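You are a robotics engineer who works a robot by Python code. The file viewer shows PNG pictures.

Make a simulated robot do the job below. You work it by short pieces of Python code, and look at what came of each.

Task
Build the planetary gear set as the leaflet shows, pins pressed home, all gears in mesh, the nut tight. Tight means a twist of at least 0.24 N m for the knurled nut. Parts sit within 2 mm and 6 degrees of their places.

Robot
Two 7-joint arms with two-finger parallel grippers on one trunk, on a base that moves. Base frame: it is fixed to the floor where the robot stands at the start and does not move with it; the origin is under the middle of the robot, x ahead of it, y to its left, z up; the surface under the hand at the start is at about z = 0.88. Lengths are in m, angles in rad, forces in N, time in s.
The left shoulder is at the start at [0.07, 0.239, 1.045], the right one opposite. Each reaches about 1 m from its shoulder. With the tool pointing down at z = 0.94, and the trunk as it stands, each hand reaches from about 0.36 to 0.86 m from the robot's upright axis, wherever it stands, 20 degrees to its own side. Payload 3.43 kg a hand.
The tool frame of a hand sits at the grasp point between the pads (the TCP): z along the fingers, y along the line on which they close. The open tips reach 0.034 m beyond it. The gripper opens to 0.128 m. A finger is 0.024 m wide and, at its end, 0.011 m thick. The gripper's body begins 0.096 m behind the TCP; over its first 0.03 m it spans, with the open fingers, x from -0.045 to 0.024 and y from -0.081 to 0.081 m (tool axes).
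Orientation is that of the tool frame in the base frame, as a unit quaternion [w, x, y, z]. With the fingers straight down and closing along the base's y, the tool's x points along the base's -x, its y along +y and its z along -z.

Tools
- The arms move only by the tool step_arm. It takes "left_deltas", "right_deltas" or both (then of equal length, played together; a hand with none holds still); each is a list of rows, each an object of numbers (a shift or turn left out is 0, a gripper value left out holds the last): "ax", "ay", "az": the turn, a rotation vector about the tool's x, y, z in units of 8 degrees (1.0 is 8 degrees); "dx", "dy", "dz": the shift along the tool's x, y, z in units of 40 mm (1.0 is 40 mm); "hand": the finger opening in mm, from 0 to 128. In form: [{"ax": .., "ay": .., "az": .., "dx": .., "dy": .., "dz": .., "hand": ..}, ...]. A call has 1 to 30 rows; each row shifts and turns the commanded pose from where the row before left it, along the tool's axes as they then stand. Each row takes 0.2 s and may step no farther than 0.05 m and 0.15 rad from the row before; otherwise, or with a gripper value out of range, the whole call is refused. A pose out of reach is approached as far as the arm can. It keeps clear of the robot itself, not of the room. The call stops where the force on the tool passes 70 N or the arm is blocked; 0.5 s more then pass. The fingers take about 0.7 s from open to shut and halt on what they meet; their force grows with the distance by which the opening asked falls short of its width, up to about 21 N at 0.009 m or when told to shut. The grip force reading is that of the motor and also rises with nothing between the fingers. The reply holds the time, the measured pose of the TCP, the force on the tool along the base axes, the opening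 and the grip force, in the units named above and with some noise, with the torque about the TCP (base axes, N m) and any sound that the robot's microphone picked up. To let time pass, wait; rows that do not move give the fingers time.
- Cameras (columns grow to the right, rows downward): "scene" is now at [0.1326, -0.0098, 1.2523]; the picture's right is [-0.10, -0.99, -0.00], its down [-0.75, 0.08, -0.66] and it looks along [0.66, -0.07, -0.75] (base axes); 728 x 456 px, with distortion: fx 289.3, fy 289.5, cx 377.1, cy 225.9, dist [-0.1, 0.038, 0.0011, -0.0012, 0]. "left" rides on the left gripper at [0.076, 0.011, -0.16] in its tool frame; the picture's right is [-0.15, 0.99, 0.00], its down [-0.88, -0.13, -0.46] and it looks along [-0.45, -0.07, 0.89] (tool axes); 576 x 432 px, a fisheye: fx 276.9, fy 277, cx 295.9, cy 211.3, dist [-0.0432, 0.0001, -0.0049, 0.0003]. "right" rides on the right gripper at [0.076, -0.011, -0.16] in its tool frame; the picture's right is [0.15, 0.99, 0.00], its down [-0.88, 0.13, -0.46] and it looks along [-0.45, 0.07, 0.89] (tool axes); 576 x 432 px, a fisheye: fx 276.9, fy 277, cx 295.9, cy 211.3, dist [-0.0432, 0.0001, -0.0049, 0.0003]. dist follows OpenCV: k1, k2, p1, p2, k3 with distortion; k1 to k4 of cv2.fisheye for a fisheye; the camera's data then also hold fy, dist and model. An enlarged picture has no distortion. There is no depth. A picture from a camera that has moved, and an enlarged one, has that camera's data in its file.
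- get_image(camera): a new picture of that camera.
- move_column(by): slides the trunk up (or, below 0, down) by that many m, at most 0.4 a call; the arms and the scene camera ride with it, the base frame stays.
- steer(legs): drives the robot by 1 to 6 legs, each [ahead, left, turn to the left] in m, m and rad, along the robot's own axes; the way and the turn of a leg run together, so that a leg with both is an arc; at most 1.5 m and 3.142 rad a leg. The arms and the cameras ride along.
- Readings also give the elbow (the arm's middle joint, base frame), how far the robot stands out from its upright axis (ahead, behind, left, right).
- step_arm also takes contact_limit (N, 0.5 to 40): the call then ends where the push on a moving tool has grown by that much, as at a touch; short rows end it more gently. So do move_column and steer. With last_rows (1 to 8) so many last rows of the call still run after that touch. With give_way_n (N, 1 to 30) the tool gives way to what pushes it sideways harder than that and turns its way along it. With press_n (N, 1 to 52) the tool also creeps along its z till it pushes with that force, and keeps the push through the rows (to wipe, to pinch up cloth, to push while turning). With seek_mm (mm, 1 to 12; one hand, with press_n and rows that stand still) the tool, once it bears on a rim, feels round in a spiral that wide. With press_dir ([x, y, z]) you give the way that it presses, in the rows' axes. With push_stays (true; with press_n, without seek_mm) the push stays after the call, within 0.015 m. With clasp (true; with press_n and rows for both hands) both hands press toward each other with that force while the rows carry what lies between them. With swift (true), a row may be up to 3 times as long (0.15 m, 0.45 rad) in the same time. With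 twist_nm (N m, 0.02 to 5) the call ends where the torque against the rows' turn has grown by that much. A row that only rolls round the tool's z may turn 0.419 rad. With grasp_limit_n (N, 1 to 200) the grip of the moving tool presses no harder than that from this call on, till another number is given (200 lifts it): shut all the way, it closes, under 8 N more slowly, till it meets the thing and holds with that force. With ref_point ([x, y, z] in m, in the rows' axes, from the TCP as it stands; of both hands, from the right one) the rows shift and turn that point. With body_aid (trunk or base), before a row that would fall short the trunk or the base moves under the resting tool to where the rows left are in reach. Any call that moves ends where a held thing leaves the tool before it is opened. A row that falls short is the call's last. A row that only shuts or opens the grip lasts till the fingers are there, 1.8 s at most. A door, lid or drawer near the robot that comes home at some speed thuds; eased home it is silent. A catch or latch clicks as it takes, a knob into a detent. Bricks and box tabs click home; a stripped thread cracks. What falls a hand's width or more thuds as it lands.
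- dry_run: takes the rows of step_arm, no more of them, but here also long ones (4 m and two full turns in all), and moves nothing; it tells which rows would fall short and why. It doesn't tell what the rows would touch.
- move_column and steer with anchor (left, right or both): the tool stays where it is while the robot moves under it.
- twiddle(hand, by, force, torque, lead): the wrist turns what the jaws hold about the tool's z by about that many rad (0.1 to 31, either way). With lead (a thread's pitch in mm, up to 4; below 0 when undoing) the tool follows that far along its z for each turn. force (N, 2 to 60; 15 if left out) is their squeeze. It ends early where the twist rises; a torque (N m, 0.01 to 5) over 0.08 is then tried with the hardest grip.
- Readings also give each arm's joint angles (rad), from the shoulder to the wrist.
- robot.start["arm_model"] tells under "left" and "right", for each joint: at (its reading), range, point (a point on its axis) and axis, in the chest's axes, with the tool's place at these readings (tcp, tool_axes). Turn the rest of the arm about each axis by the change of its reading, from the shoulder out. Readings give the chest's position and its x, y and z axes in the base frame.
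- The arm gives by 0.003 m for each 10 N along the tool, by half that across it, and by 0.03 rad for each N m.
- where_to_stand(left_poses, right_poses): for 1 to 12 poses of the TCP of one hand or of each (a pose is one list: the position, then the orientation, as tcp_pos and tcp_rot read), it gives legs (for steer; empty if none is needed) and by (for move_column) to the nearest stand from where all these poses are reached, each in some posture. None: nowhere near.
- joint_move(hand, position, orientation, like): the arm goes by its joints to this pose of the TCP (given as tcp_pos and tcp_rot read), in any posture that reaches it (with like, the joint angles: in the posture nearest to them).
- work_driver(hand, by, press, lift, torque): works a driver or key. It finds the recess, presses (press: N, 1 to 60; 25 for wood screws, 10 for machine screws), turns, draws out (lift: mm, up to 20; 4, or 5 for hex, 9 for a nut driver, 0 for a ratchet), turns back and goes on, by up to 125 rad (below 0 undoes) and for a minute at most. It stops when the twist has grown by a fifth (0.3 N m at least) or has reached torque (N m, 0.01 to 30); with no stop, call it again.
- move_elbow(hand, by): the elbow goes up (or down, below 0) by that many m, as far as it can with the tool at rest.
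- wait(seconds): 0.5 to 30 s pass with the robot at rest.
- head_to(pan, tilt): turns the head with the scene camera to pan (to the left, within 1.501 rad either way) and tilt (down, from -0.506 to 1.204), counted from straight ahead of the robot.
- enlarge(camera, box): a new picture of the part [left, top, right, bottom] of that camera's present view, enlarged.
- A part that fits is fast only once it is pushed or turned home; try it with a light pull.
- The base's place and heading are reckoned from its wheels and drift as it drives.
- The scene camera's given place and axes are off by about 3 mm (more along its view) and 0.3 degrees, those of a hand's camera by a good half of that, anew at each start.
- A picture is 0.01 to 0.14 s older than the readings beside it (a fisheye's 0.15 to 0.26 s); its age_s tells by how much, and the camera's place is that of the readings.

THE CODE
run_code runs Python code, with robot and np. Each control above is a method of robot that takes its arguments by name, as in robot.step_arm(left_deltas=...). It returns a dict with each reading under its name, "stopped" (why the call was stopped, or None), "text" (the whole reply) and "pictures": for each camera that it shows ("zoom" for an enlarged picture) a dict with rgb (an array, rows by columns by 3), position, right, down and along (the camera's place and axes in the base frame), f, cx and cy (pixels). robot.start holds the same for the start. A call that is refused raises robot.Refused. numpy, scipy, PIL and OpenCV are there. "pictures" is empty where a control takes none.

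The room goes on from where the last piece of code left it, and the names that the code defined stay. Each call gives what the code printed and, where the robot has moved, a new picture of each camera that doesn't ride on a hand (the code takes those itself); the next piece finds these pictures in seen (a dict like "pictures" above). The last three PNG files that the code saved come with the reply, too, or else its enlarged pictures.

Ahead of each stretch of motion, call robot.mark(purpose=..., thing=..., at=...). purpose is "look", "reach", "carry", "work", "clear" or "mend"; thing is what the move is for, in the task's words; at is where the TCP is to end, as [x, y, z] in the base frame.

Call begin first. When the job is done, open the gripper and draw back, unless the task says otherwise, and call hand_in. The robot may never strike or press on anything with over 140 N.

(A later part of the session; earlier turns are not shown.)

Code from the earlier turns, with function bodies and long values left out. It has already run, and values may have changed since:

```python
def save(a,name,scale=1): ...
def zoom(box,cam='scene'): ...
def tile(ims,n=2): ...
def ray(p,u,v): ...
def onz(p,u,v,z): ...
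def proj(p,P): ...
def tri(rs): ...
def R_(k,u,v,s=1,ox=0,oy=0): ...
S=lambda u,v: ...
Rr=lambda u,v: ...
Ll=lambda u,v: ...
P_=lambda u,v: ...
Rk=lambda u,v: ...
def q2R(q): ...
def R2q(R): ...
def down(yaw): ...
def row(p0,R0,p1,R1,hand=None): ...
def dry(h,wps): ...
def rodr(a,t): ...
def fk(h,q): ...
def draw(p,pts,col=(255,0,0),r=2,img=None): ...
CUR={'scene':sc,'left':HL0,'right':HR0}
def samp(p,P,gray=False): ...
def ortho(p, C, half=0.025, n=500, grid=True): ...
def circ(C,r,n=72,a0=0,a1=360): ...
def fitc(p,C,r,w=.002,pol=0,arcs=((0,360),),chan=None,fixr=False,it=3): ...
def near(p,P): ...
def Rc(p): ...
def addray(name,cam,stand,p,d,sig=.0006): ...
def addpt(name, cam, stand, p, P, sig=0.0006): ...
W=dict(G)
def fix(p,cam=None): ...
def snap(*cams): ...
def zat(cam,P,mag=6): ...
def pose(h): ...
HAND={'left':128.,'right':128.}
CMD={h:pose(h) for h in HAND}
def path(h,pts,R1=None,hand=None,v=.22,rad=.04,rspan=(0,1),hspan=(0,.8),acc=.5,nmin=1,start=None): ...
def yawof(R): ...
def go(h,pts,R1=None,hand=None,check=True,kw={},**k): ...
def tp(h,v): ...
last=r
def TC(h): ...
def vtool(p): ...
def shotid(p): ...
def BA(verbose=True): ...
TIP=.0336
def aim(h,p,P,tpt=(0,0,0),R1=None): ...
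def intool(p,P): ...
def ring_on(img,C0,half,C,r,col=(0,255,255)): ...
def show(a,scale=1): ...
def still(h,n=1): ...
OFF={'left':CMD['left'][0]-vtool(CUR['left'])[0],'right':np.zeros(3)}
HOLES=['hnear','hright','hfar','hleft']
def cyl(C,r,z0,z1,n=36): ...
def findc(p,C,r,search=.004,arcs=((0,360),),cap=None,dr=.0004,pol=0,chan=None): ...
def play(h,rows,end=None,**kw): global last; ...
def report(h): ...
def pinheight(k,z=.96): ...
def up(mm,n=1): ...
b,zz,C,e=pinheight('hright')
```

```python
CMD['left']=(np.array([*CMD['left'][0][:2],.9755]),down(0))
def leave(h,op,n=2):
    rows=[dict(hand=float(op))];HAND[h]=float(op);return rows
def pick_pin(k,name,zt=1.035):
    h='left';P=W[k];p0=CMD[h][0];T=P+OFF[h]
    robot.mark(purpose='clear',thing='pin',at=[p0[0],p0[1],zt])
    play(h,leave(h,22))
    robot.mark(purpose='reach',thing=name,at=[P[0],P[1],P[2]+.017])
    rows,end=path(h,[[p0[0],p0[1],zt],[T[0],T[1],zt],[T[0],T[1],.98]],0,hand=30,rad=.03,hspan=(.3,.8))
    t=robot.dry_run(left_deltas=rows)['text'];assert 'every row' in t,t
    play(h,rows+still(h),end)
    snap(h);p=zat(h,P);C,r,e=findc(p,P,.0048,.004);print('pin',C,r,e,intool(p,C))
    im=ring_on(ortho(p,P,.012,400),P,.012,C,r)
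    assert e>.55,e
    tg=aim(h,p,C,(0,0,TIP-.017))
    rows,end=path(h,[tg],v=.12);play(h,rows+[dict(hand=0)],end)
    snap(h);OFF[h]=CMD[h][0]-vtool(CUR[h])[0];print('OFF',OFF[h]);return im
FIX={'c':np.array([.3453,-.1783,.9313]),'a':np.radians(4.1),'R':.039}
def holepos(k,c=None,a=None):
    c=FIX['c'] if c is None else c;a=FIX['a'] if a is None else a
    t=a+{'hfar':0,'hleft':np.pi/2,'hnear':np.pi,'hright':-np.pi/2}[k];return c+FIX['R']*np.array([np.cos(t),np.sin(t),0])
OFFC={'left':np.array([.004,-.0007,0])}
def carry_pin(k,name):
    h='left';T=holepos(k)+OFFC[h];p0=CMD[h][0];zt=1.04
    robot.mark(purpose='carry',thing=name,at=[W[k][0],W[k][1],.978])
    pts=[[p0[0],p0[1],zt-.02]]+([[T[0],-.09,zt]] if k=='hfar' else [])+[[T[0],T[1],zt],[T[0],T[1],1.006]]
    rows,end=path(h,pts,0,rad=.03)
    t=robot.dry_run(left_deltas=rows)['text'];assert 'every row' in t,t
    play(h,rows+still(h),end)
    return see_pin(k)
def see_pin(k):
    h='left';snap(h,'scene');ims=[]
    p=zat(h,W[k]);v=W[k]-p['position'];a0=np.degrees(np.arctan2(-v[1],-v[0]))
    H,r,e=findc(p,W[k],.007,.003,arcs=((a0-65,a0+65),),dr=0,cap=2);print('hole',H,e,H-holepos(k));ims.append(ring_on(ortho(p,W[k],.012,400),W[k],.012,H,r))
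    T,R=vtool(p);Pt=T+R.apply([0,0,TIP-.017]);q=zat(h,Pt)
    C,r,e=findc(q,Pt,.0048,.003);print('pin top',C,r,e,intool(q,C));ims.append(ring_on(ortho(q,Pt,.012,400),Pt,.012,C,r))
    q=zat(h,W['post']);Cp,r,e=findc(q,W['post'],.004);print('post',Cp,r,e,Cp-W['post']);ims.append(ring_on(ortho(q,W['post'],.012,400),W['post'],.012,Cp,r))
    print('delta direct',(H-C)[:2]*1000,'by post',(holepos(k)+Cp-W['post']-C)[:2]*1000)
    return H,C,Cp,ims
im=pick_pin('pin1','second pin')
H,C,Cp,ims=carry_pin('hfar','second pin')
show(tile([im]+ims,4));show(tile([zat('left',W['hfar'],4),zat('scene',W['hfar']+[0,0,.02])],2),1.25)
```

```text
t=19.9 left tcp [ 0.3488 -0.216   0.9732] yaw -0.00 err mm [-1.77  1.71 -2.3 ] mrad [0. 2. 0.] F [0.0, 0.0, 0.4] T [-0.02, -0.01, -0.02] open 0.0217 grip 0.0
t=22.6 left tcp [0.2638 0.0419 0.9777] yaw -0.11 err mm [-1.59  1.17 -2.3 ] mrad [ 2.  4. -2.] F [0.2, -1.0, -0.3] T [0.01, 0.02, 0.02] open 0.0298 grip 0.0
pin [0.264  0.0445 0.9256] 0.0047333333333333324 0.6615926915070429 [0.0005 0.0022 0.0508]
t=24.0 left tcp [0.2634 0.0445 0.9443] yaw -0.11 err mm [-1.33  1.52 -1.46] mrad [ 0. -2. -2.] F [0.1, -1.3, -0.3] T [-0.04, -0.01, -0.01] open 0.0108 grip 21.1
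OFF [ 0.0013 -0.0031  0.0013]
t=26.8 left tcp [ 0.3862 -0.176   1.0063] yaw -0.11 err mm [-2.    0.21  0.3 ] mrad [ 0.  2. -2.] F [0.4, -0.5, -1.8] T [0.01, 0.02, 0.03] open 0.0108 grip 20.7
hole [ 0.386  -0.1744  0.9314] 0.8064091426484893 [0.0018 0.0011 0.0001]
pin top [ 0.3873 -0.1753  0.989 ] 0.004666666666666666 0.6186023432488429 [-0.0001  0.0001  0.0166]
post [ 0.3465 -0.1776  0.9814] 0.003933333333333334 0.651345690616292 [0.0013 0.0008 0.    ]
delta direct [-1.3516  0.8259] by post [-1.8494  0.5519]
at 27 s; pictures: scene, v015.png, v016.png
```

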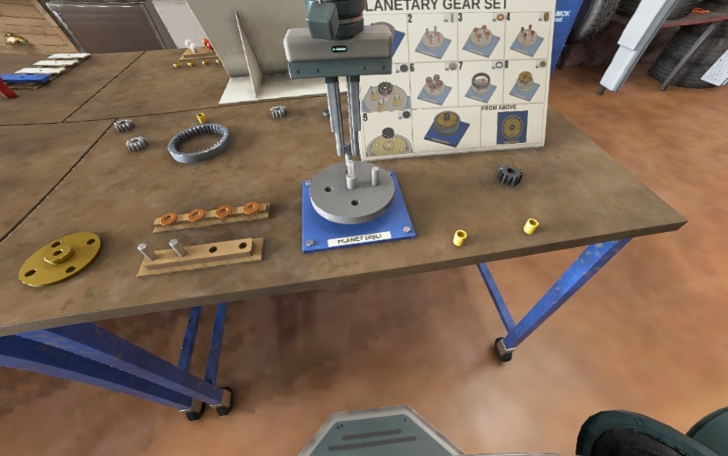

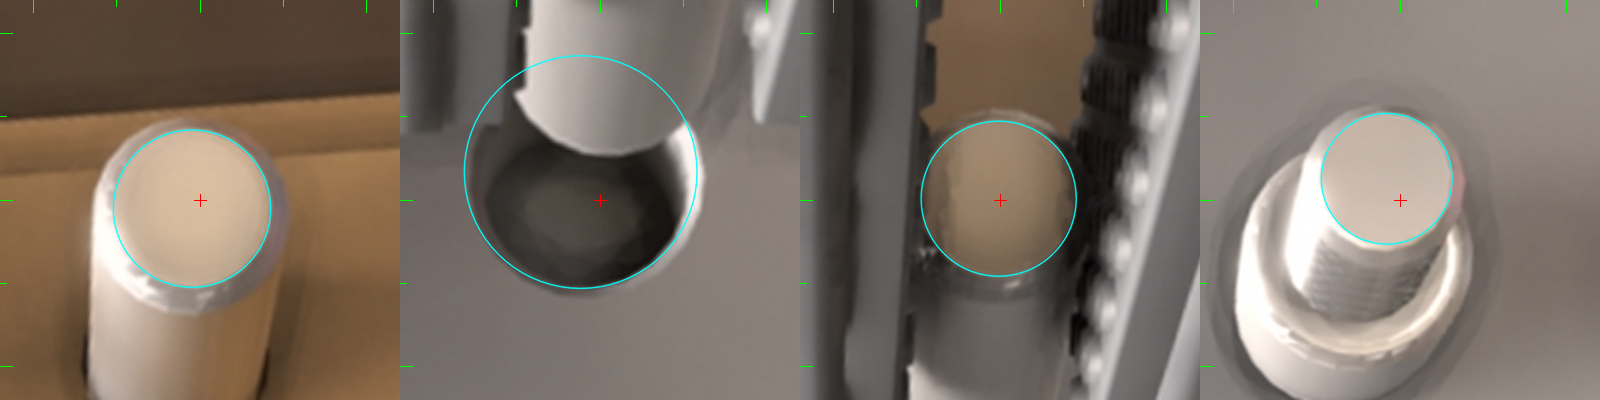

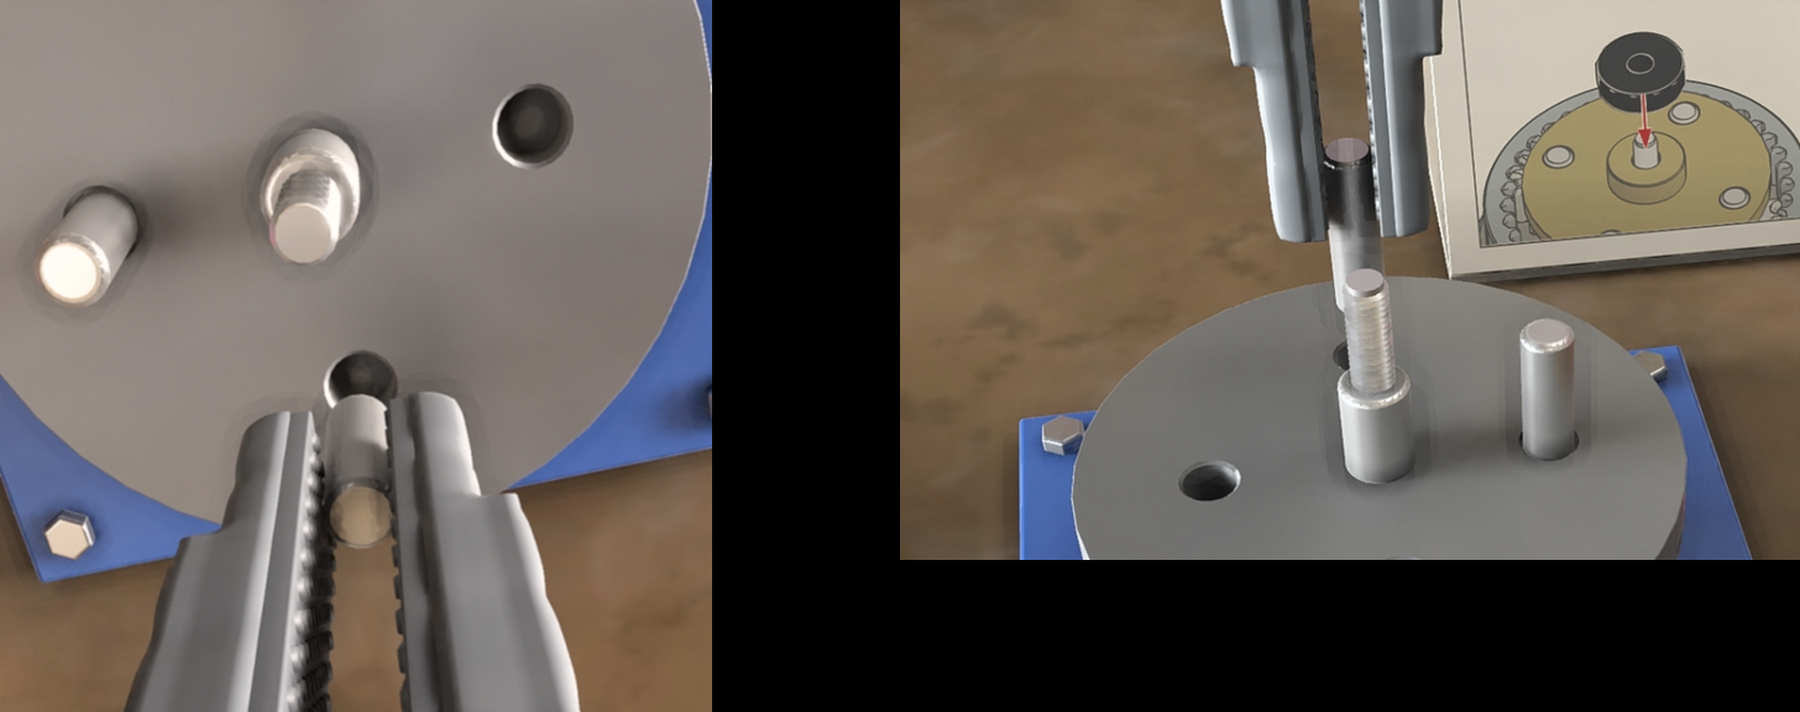

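```python
def insert_pin(k,name,d):
    h='left';c0=CMD[h][0].copy();d=np.array([d[0],d[1],0]);zv=vtool(CUR[h])[0][2]
    robot.mark(purpose='work',thing=name,at=[W[k][0],W[k][1],.974])
    r1,e1=path(h,[c0+d+[0,0,.9945-zv]],v=.05)
    r2,e2=path(h,[c0+d+[0,0,.9835-zv]],v=.016,acc=5,start=e1)
    play(h,r1+r2,e2,contact_limit=8)
    snap(h);z=vtool(CUR[h])[0][2];print('z',z)
    if z>.9865: print('NOT IN');return False
    play(h,still(h,5),press_n=25);snapd='snap' in last['text']
    F=last[h+'_wrist_force'][2];snap(h);z1=vtool(CUR[h])[0][2]
    if not snapd: print('no snap',z1);return False
    play(h,up((F+5)/2.3,3)+still(h,2))
    snap(h,'scene');z2=vtool(CUR[h])[0][2];b,zz,C,e=pinheight(k);print('z',z1,z2,'pin top',zz,e)
    CMD[h]=(np.array([*CMD[h][0][:2],z2-last[h+'_wrist_force'][2]/2300]),down(0))
    show(tile([zat(h,W[k],4),draw(b,circ(C,.0048,16),r=.7)],2),1.25)
    return last[h+'_wrist_force'][2]<-2.5
print(insert_pin('hfar','second pin',[-.0018,.0006]))
```

```text
t=28.4 left tcp [ 0.3828 -0.1743  0.9859] yaw -0.00 err mm [-3.6   1.31  1.97] mrad [-2.  2.  0.] F [-0.6, -1.2, 6.1] T [-0.08, 0.04, 0.0] open 0.0108 grip 21.7
z 0.9853620907728757
t=29.9 left tcp [ 0.3836 -0.1741  0.9747] yaw -0.11 err mm [-2.8   1.51 -9.23] mrad [-6. -2. -2.] F [-0.5, -0.8, 14.3] T [-0.08, -0.02, 0.03] open 0.0108 grip 20.6
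   > heard: snap
t=31.0 left tcp [ 0.3838 -0.1744  0.9748] yaw -0.11 err mm [-2.6   1.21  0.1 ] mrad [ 0.  2. -2.] F [-0.3, -0.9, -5.6] T [-0.09, 0.07, 0.0] open 0.0108 grip 20.7
z 0.9748156169555225 0.9746293572946587 pin top 0.9624113269020369 0.5694450044532203
True
at 31 s; pictures: scene, v017.png
```

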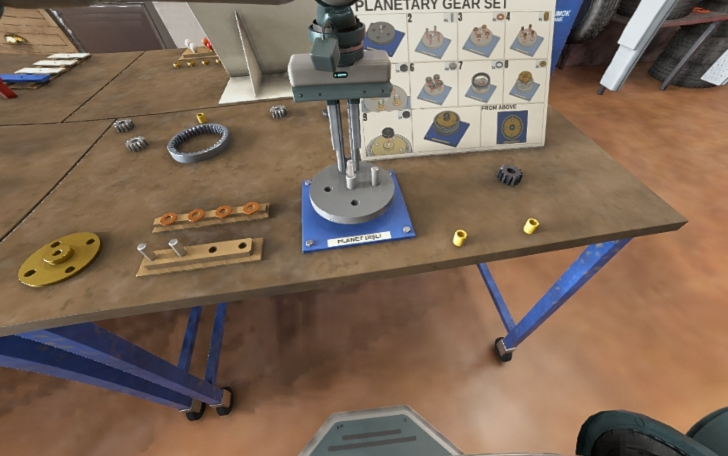

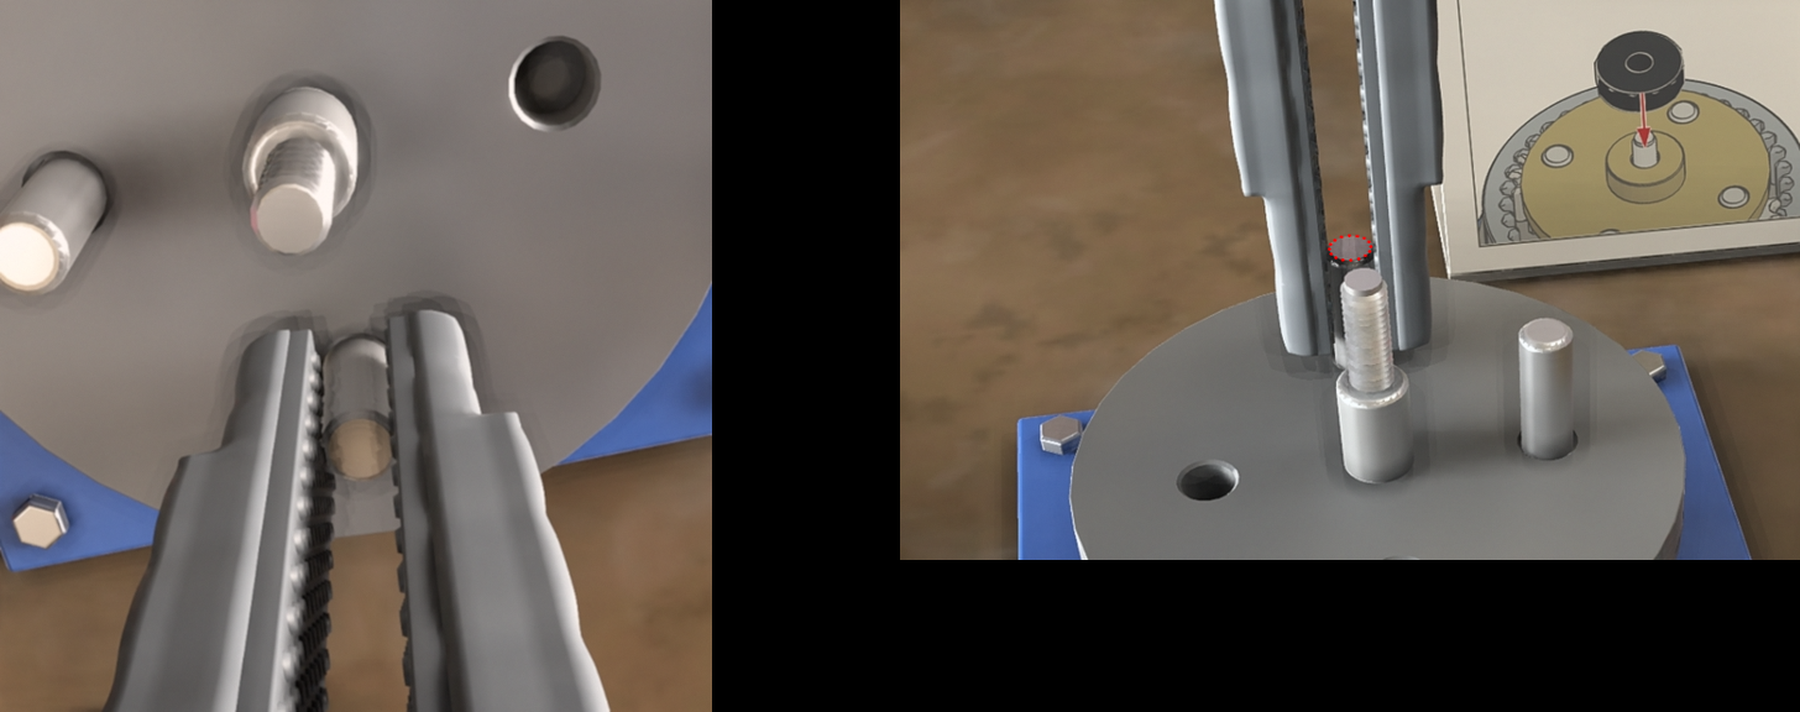

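```python
OFF['left'][2]=0;OFFC['left']=np.array([.003,-.0007,0])
im=pick_pin('pin2','third pin')
H,C,Cp,ims=carry_pin('hnear','third pin')
q=zat('left',W['hleft']);Hl,r,e=findc(q,W['hleft'],.0071,.003,dr=0,cap=2);print('left hole',Hl-holepos('hleft'),e,'delta',(holepos('hnear')+Hl-holepos('hleft')-C)[:2]*1000)
ims.append(ring_on(ortho(q,W['hleft'],.012,400),W['hleft'],.012,Hl,r))
Pr=holepos('hright')+[0,0,.0312];q=zat('left',Pr);Hr,r,e=findc(q,Pr,.0048,.003);print('right pin',Hr-Pr,e,'delta',(holepos('hnear')+Hr-Pr-C)[:2]*1000)
ims.append(ring_on(ortho(q,Pr,.012,400),Pr,.012,Hr,r))
show(tile([im]+ims,3));show(tile([zat('left',W['hnear'],4),zat('scene',W['hnear']+[0,0,.02])],2),1.25)
```

```text
t=32.5 left tcp [ 0.3841 -0.1742  0.975 ] yaw -0.11 err mm [-2.3   1.41 -2.06] mrad [ 2.  2. -2.] F [0.8, 0.4, -0.4] T [-0.02, 0.03, 0.0] open 0.0218 grip 0.1
t=35.1 left tcp [0.2594 0.0908 0.9813] yaw -0.11 err mm [-3.37  3.76  1.3 ] mrad [ 2.  6. -2.] F [0.5, -0.2, -0.3] T [-0.01, -0.01, 0.01] open 0.0299 grip 0.0
pin [0.2602 0.0901 0.9255] 0.0047333333333333324 0.6581839820060102 [-0.0008 -0.0006  0.0548]
t=36.6 left tcp [0.2597 0.0907 0.9413] yaw -0.23 err mm [-3.73  4.23 -0.48] mrad [ 2. -4. -4.] F [0.0, -0.2, 0.2] T [-0.02, -0.04, 0.02] open 0.0109 grip 21.1
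OFF [ 0.0011 -0.0042  0.0002]
t=39.7 left tcp [ 0.3058 -0.1778  1.0049] yaw -0.11 err mm [-3.6   3.99 -1.1 ] mrad [ 0.  0. -2.] F [-0.1, 0.4, -0.9] T [0.02, -0.03, -0.01] open 0.0109 grip 20.9
hole [ 0.3065 -0.1794  0.9314] 0.7905579982750998 [0.0001 0.0017 0.0001]
pin top [ 0.3062 -0.1786  0.9889] 0.0047333333333333324 0.5831401342484543 [-0.0003 -0.0001  0.0166]
post [ 0.3445 -0.1776  0.9814] 0.0036 0.4849390440805483 [-0.0008  0.0008  0.    ]
delta direct [ 0.3176 -0.8149] by post [-0.5182 -1.6545]
left hole [-0.0006  0.0009  0.0001] 0.7363126138758235 delta [-0.3768 -1.5491]
right pin [0.0031 0.0033 0.    ] 0.1400901350165212 delta [3.3218 0.7855]
at 40 s; pictures: scene, v018.png, v019.png
```

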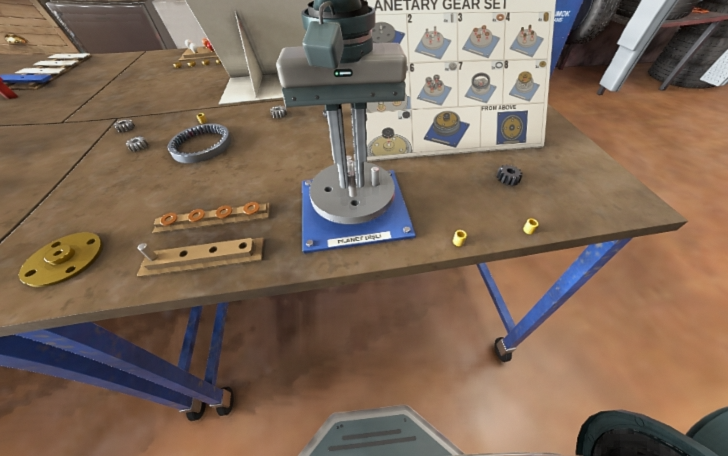

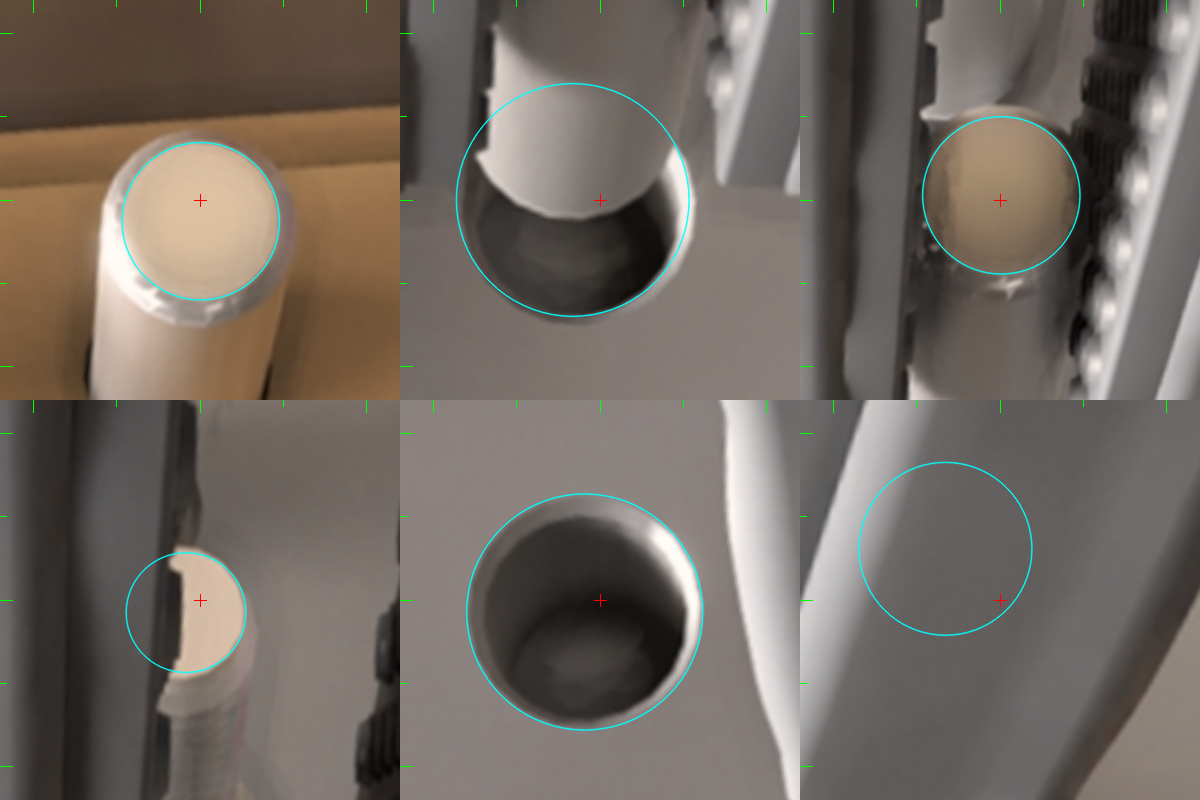

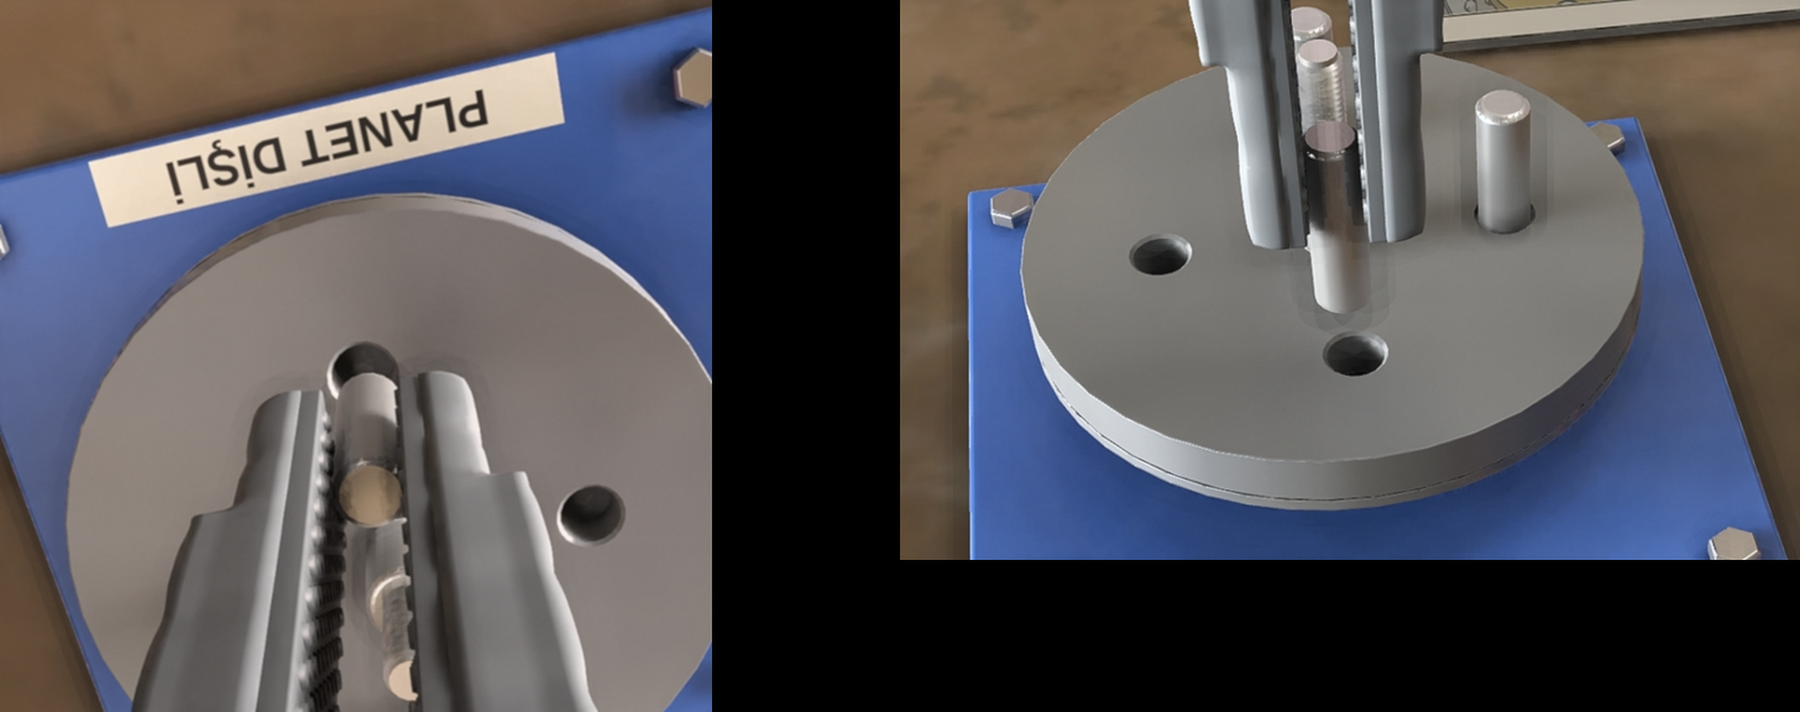

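```python
ok=insert_pin('hnear','third pin',[-.0002,-.0012]);print(ok)
if ok:
    OFF['left'][2]=0;OFFC['left']=np.array([.003,-.0015,0])
    im=pick_pin('pin3','fourth pin')
    H,C,Cp,ims=carry_pin('hleft','fourth pin')
    Pr=holepos('hnear')+[0,0,.0312];q=zat('left',Pr);Hr,r,e=findc(q,Pr,.0048,.003);print('near pin',Hr-Pr,e,'delta',(holepos('hleft')+Hr-Pr-C)[:2]*1000)
    ims.append(ring_on(ortho(q,Pr,.012,400),Pr,.012,Hr,r))
    show(tile([im]+ims,3));show(tile([zat('left',W['hleft'],4),zat('scene',W['hleft']+[0,0,.02])],2),1.25)
```

```text
t=41.4 left tcp [ 0.3064 -0.18    0.9859] yaw -0.11 err mm [-2.8   2.99  1.89] mrad [ 4.  6. -2.] F [-1.0, 1.0, 3.6] T [0.01, 0.07, 0.03] open 0.0109 grip 20.8
z 0.984610786672723
t=42.8 left tcp [ 0.307  -0.1808  0.9765] yaw -0.23 err mm [-2.2   2.19 -7.51] mrad [ 0.  0. -4.] F [-1.4, 2.2, 14.7] T [0.07, 0.0, 0.0] open 0.0109 grip 20.9
   > heard: snap
t=43.9 left tcp [ 0.3072 -0.1808  0.9766] yaw -0.23 err mm [-2.    2.19  0.1 ] mrad [ 2.  4. -4.] F [-0.7, 1.0, -6.7] T [-0.04, 0.0, 0.03] open 0.011 grip 21.2
z 0.9761321073600886 0.9742023616451125 pin top 0.9626364784839668 0.5840971236297374
True
t=45.9 left tcp [ 0.3084 -0.1785  0.9753] yaw -0.23 err mm [-0.8   4.49 -1.82] mrad [ 2.  6. -4.] F [-0.1, 0.5, 0.2] T [0.0, 0.02, 0.01] open 0.0216 grip 0.1
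t=48.9 left tcp [0.2579 0.1362 0.9811] yaw -0.23 err mm [-1.43  4.32  1.1 ] mrad [ 0.  0. -4.] F [-0.6, -0.4, 0.7] T [0.01, 0.0, -0.02] open 0.0296 grip 0.1
pin [0.2599 0.1362 0.9256] 0.0048 0.6596496562052666 [-0.0003  0.0005  0.0563]
t=50.4 left tcp [0.2582 0.1363 0.9405] yaw -0.11 err mm [-1.43  3.87  0.21] mrad [-2.  4. -2.] F [0.0, 0.3, 0.0] T [0.02, -0.03, 0.05] open 0.0105 grip 21.6
OFF [ 0.0012 -0.0033 -0.0006]
t=53.4 left tcp [ 0.3451 -0.1386  1.0052] yaw -0.11 err mm [-0.41  2.3  -0.8 ] mrad [-2.  2. -2.] F [-0.1, -0.1, -1.8] T [0.02, 0.0, 0.02] open 0.0105 grip 20.9
hole [ 0.344  -0.1398  0.9314] 0.7988539989403731 [ 0.0015 -0.0004  0.0001]
pin top [ 0.3463 -0.1404  0.9891] 0.0048 0.6161185289570738 [-0.0005 -0.0002  0.0166]
post [ 0.3462 -0.1789  0.9814] 0.004 0.8269591622730603 [ 0.001  -0.0005  0.    ]
delta direct [-2.291   0.6267] by post [-2.7924  0.4813]
near pin [ 0.0015 -0.0007  0.    ] 0.6942835125040981 delta [-2.2324  0.3213]
at 53 s; pictures: scene, v020.png, v021.png, v022.png
```

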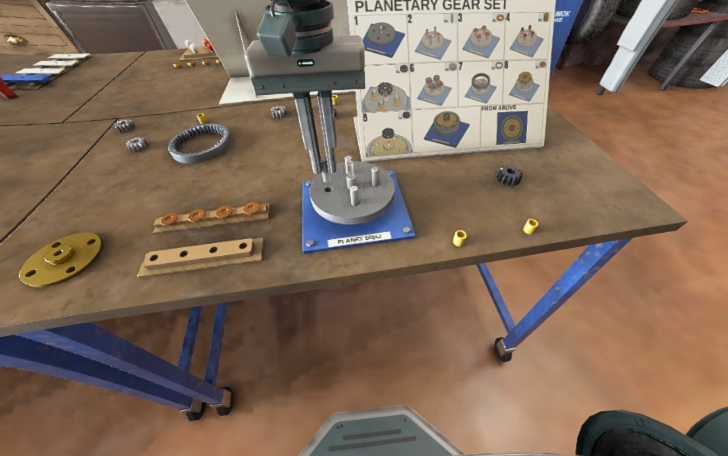

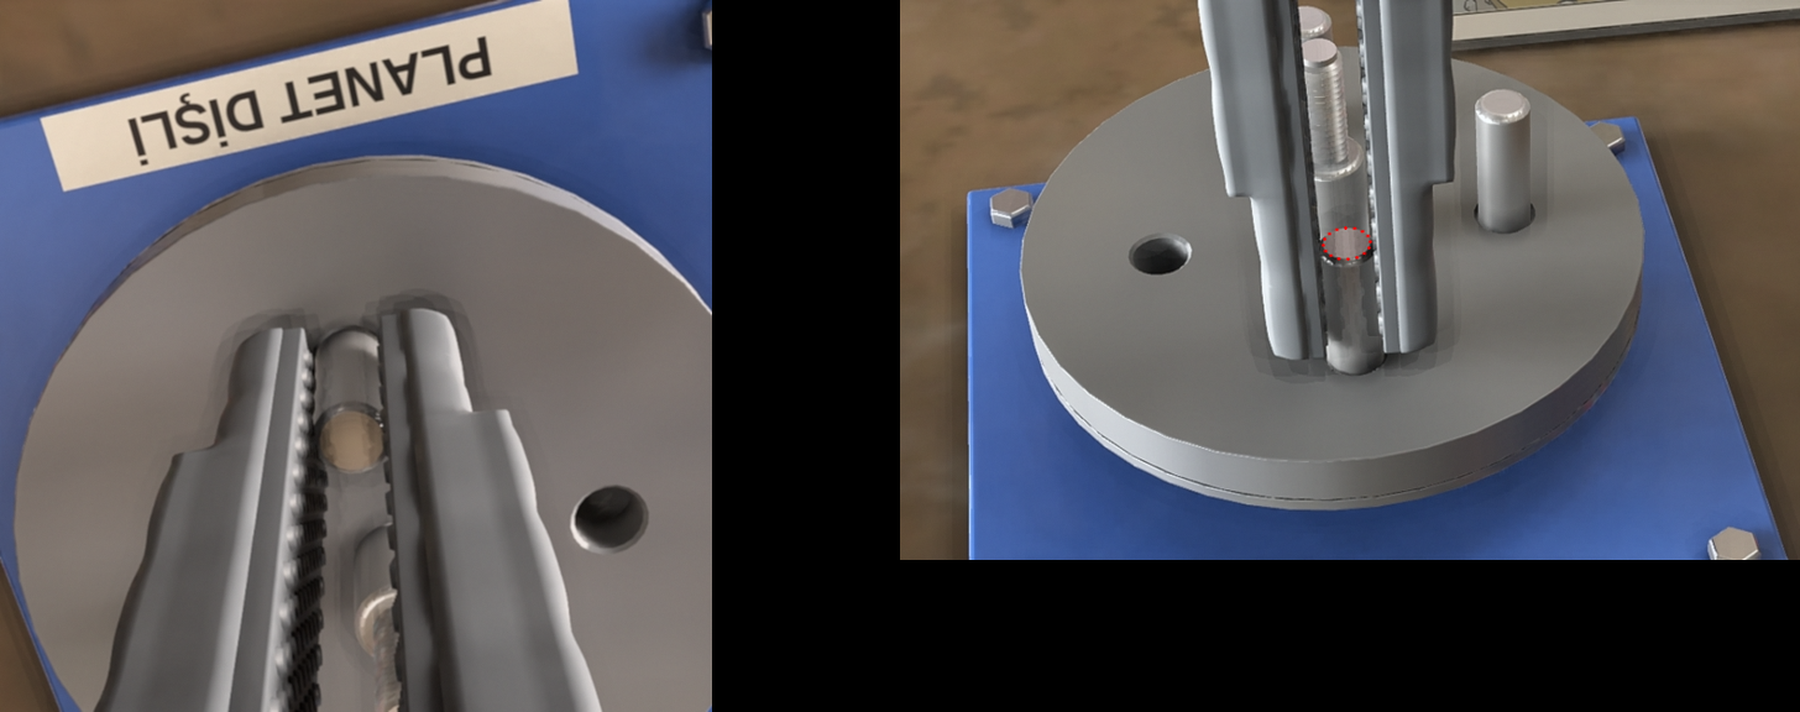

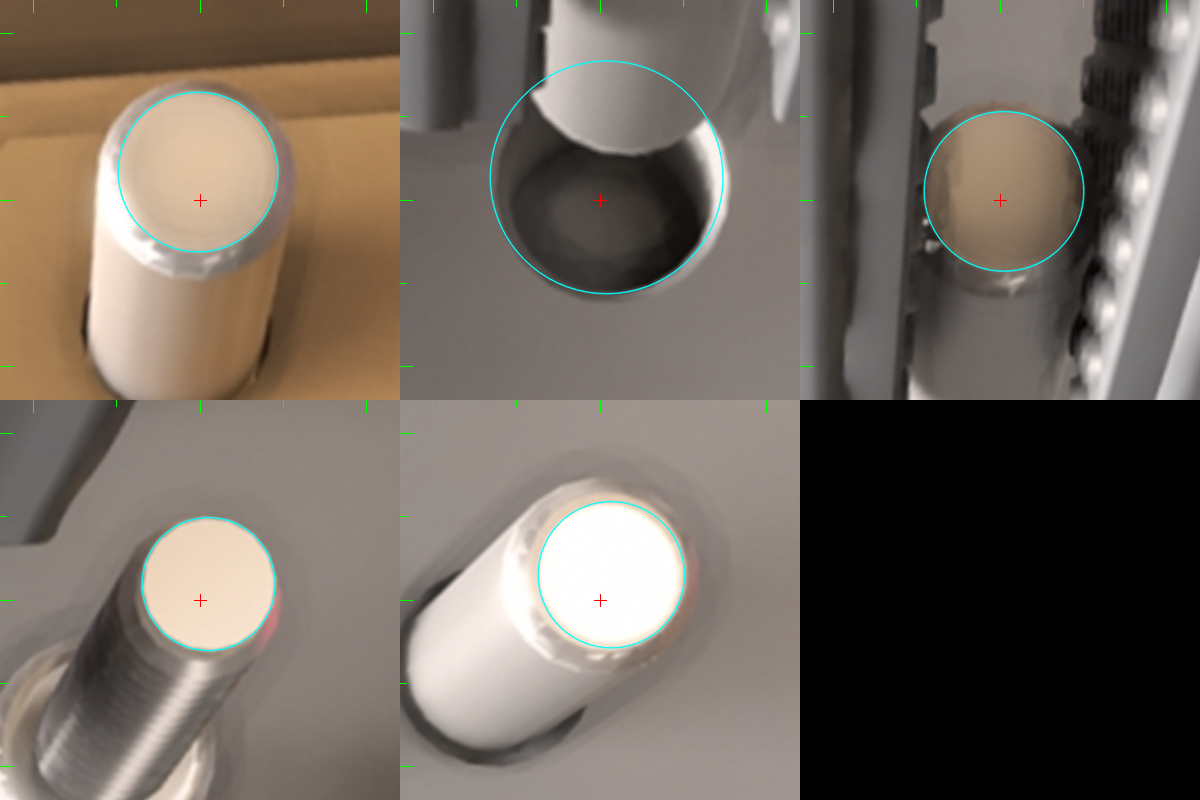

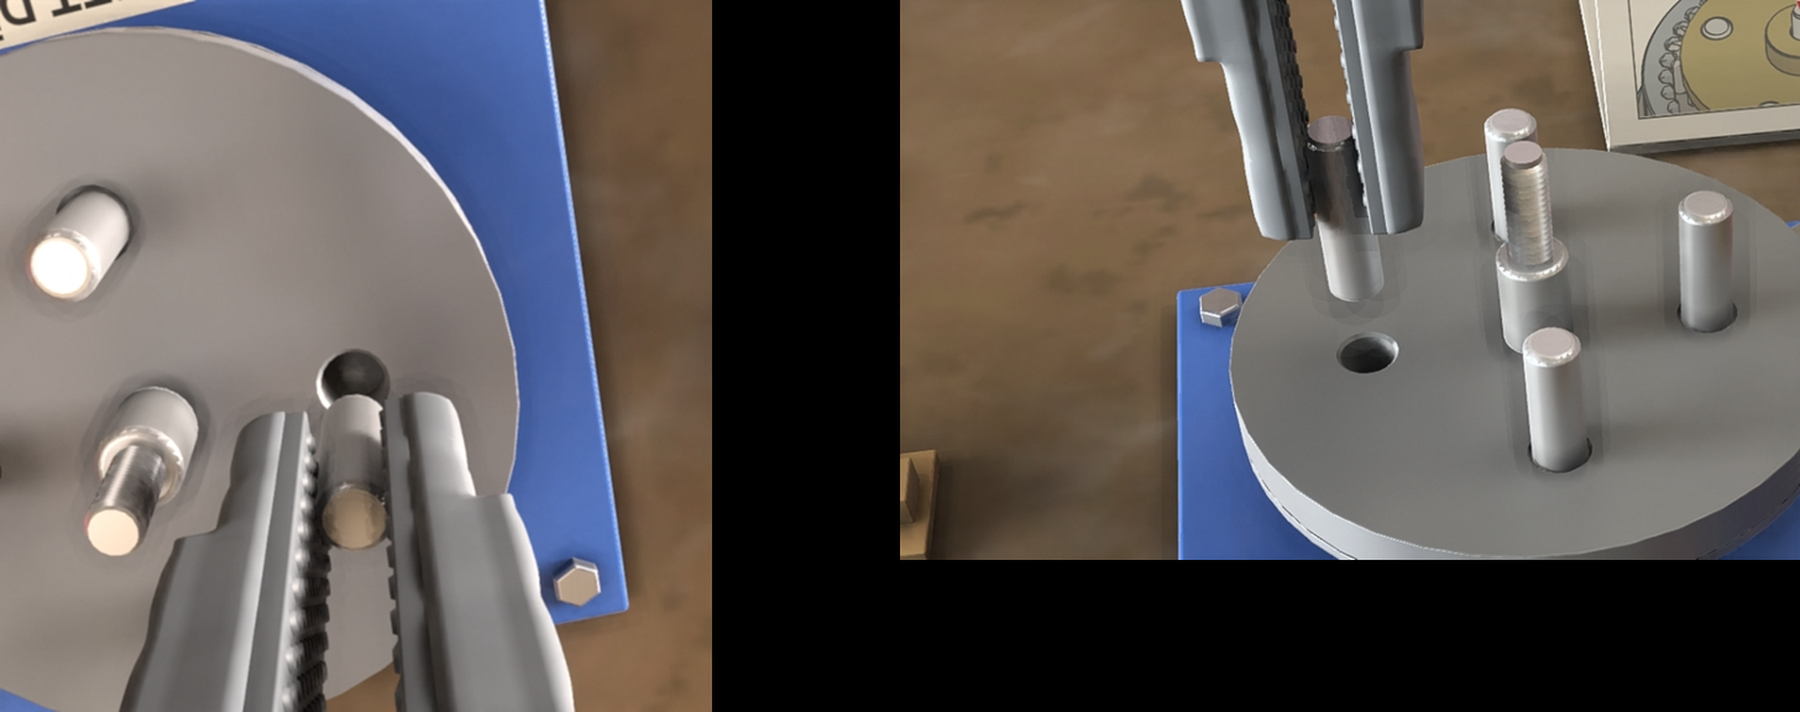

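```python
ok=insert_pin('hleft','fourth pin',[-.0026,.0005]);print(ok)
for k in HOLES: print(k,pinheight(k)[1:])
a=zat('scene',W['wash0']);b=zat('left',W['wash0']);c=zat('scene',W['wash3'])
show(tile([a,b,c,ortho(b,W['wash0'],.03,576)],2),1.2)
```

```text
t=55.0 left tcp [ 0.3419 -0.1394  0.9869] yaw -0.23 err mm [-1.01  1.    3.14] mrad [-2. -2. -4.] F [1.0, -2.2, 6.2] T [-0.06, -0.06, 0.03] open 0.0105 grip 21.0
z 0.9862366252096786
t=56.4 left tcp [ 0.3433 -0.1387  0.975 ] yaw -0.23 err mm [ 0.39  1.7  -8.76] mrad [-6. -4. -4.] F [0.4, -2.0, 15.3] T [-0.07, 0.01, 0.0] open 0.0108 grip 20.6
   > heard: snap
t=57.5 left tcp [ 0.3433 -0.1385  0.975 ] yaw -0.23 err mm [0.39 1.9  0.  ] mrad [-8.  0. -4.] F [2.3, -3.3, -4.6] T [-0.14, -0.07, 0.04] open 0.0107 grip 20.8
z 0.9738065374174428 0.9747066707627436 pin top 0.9615289755097409 0.49252333923133873
True
hnear (np.float64(0.9626450723376339), array([ 0.3095, -0.1808,  0.96  ]), 0.5377474281249638)
hright (np.float64(0.9629033792103179), array([ 0.3519, -0.2172,  0.96  ]), 0.5040814261352199)
hfar (np.float64(0.9621649873353113), array([ 0.3873, -0.1746,  0.96  ]), 0.5096980511594462)
hleft (np.float64(0.961497287228283), array([ 0.3445, -0.1384,  0.96  ]), 0.4943432988272953)
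at 58 s; pictures: scene, v023.png, v024.png
```

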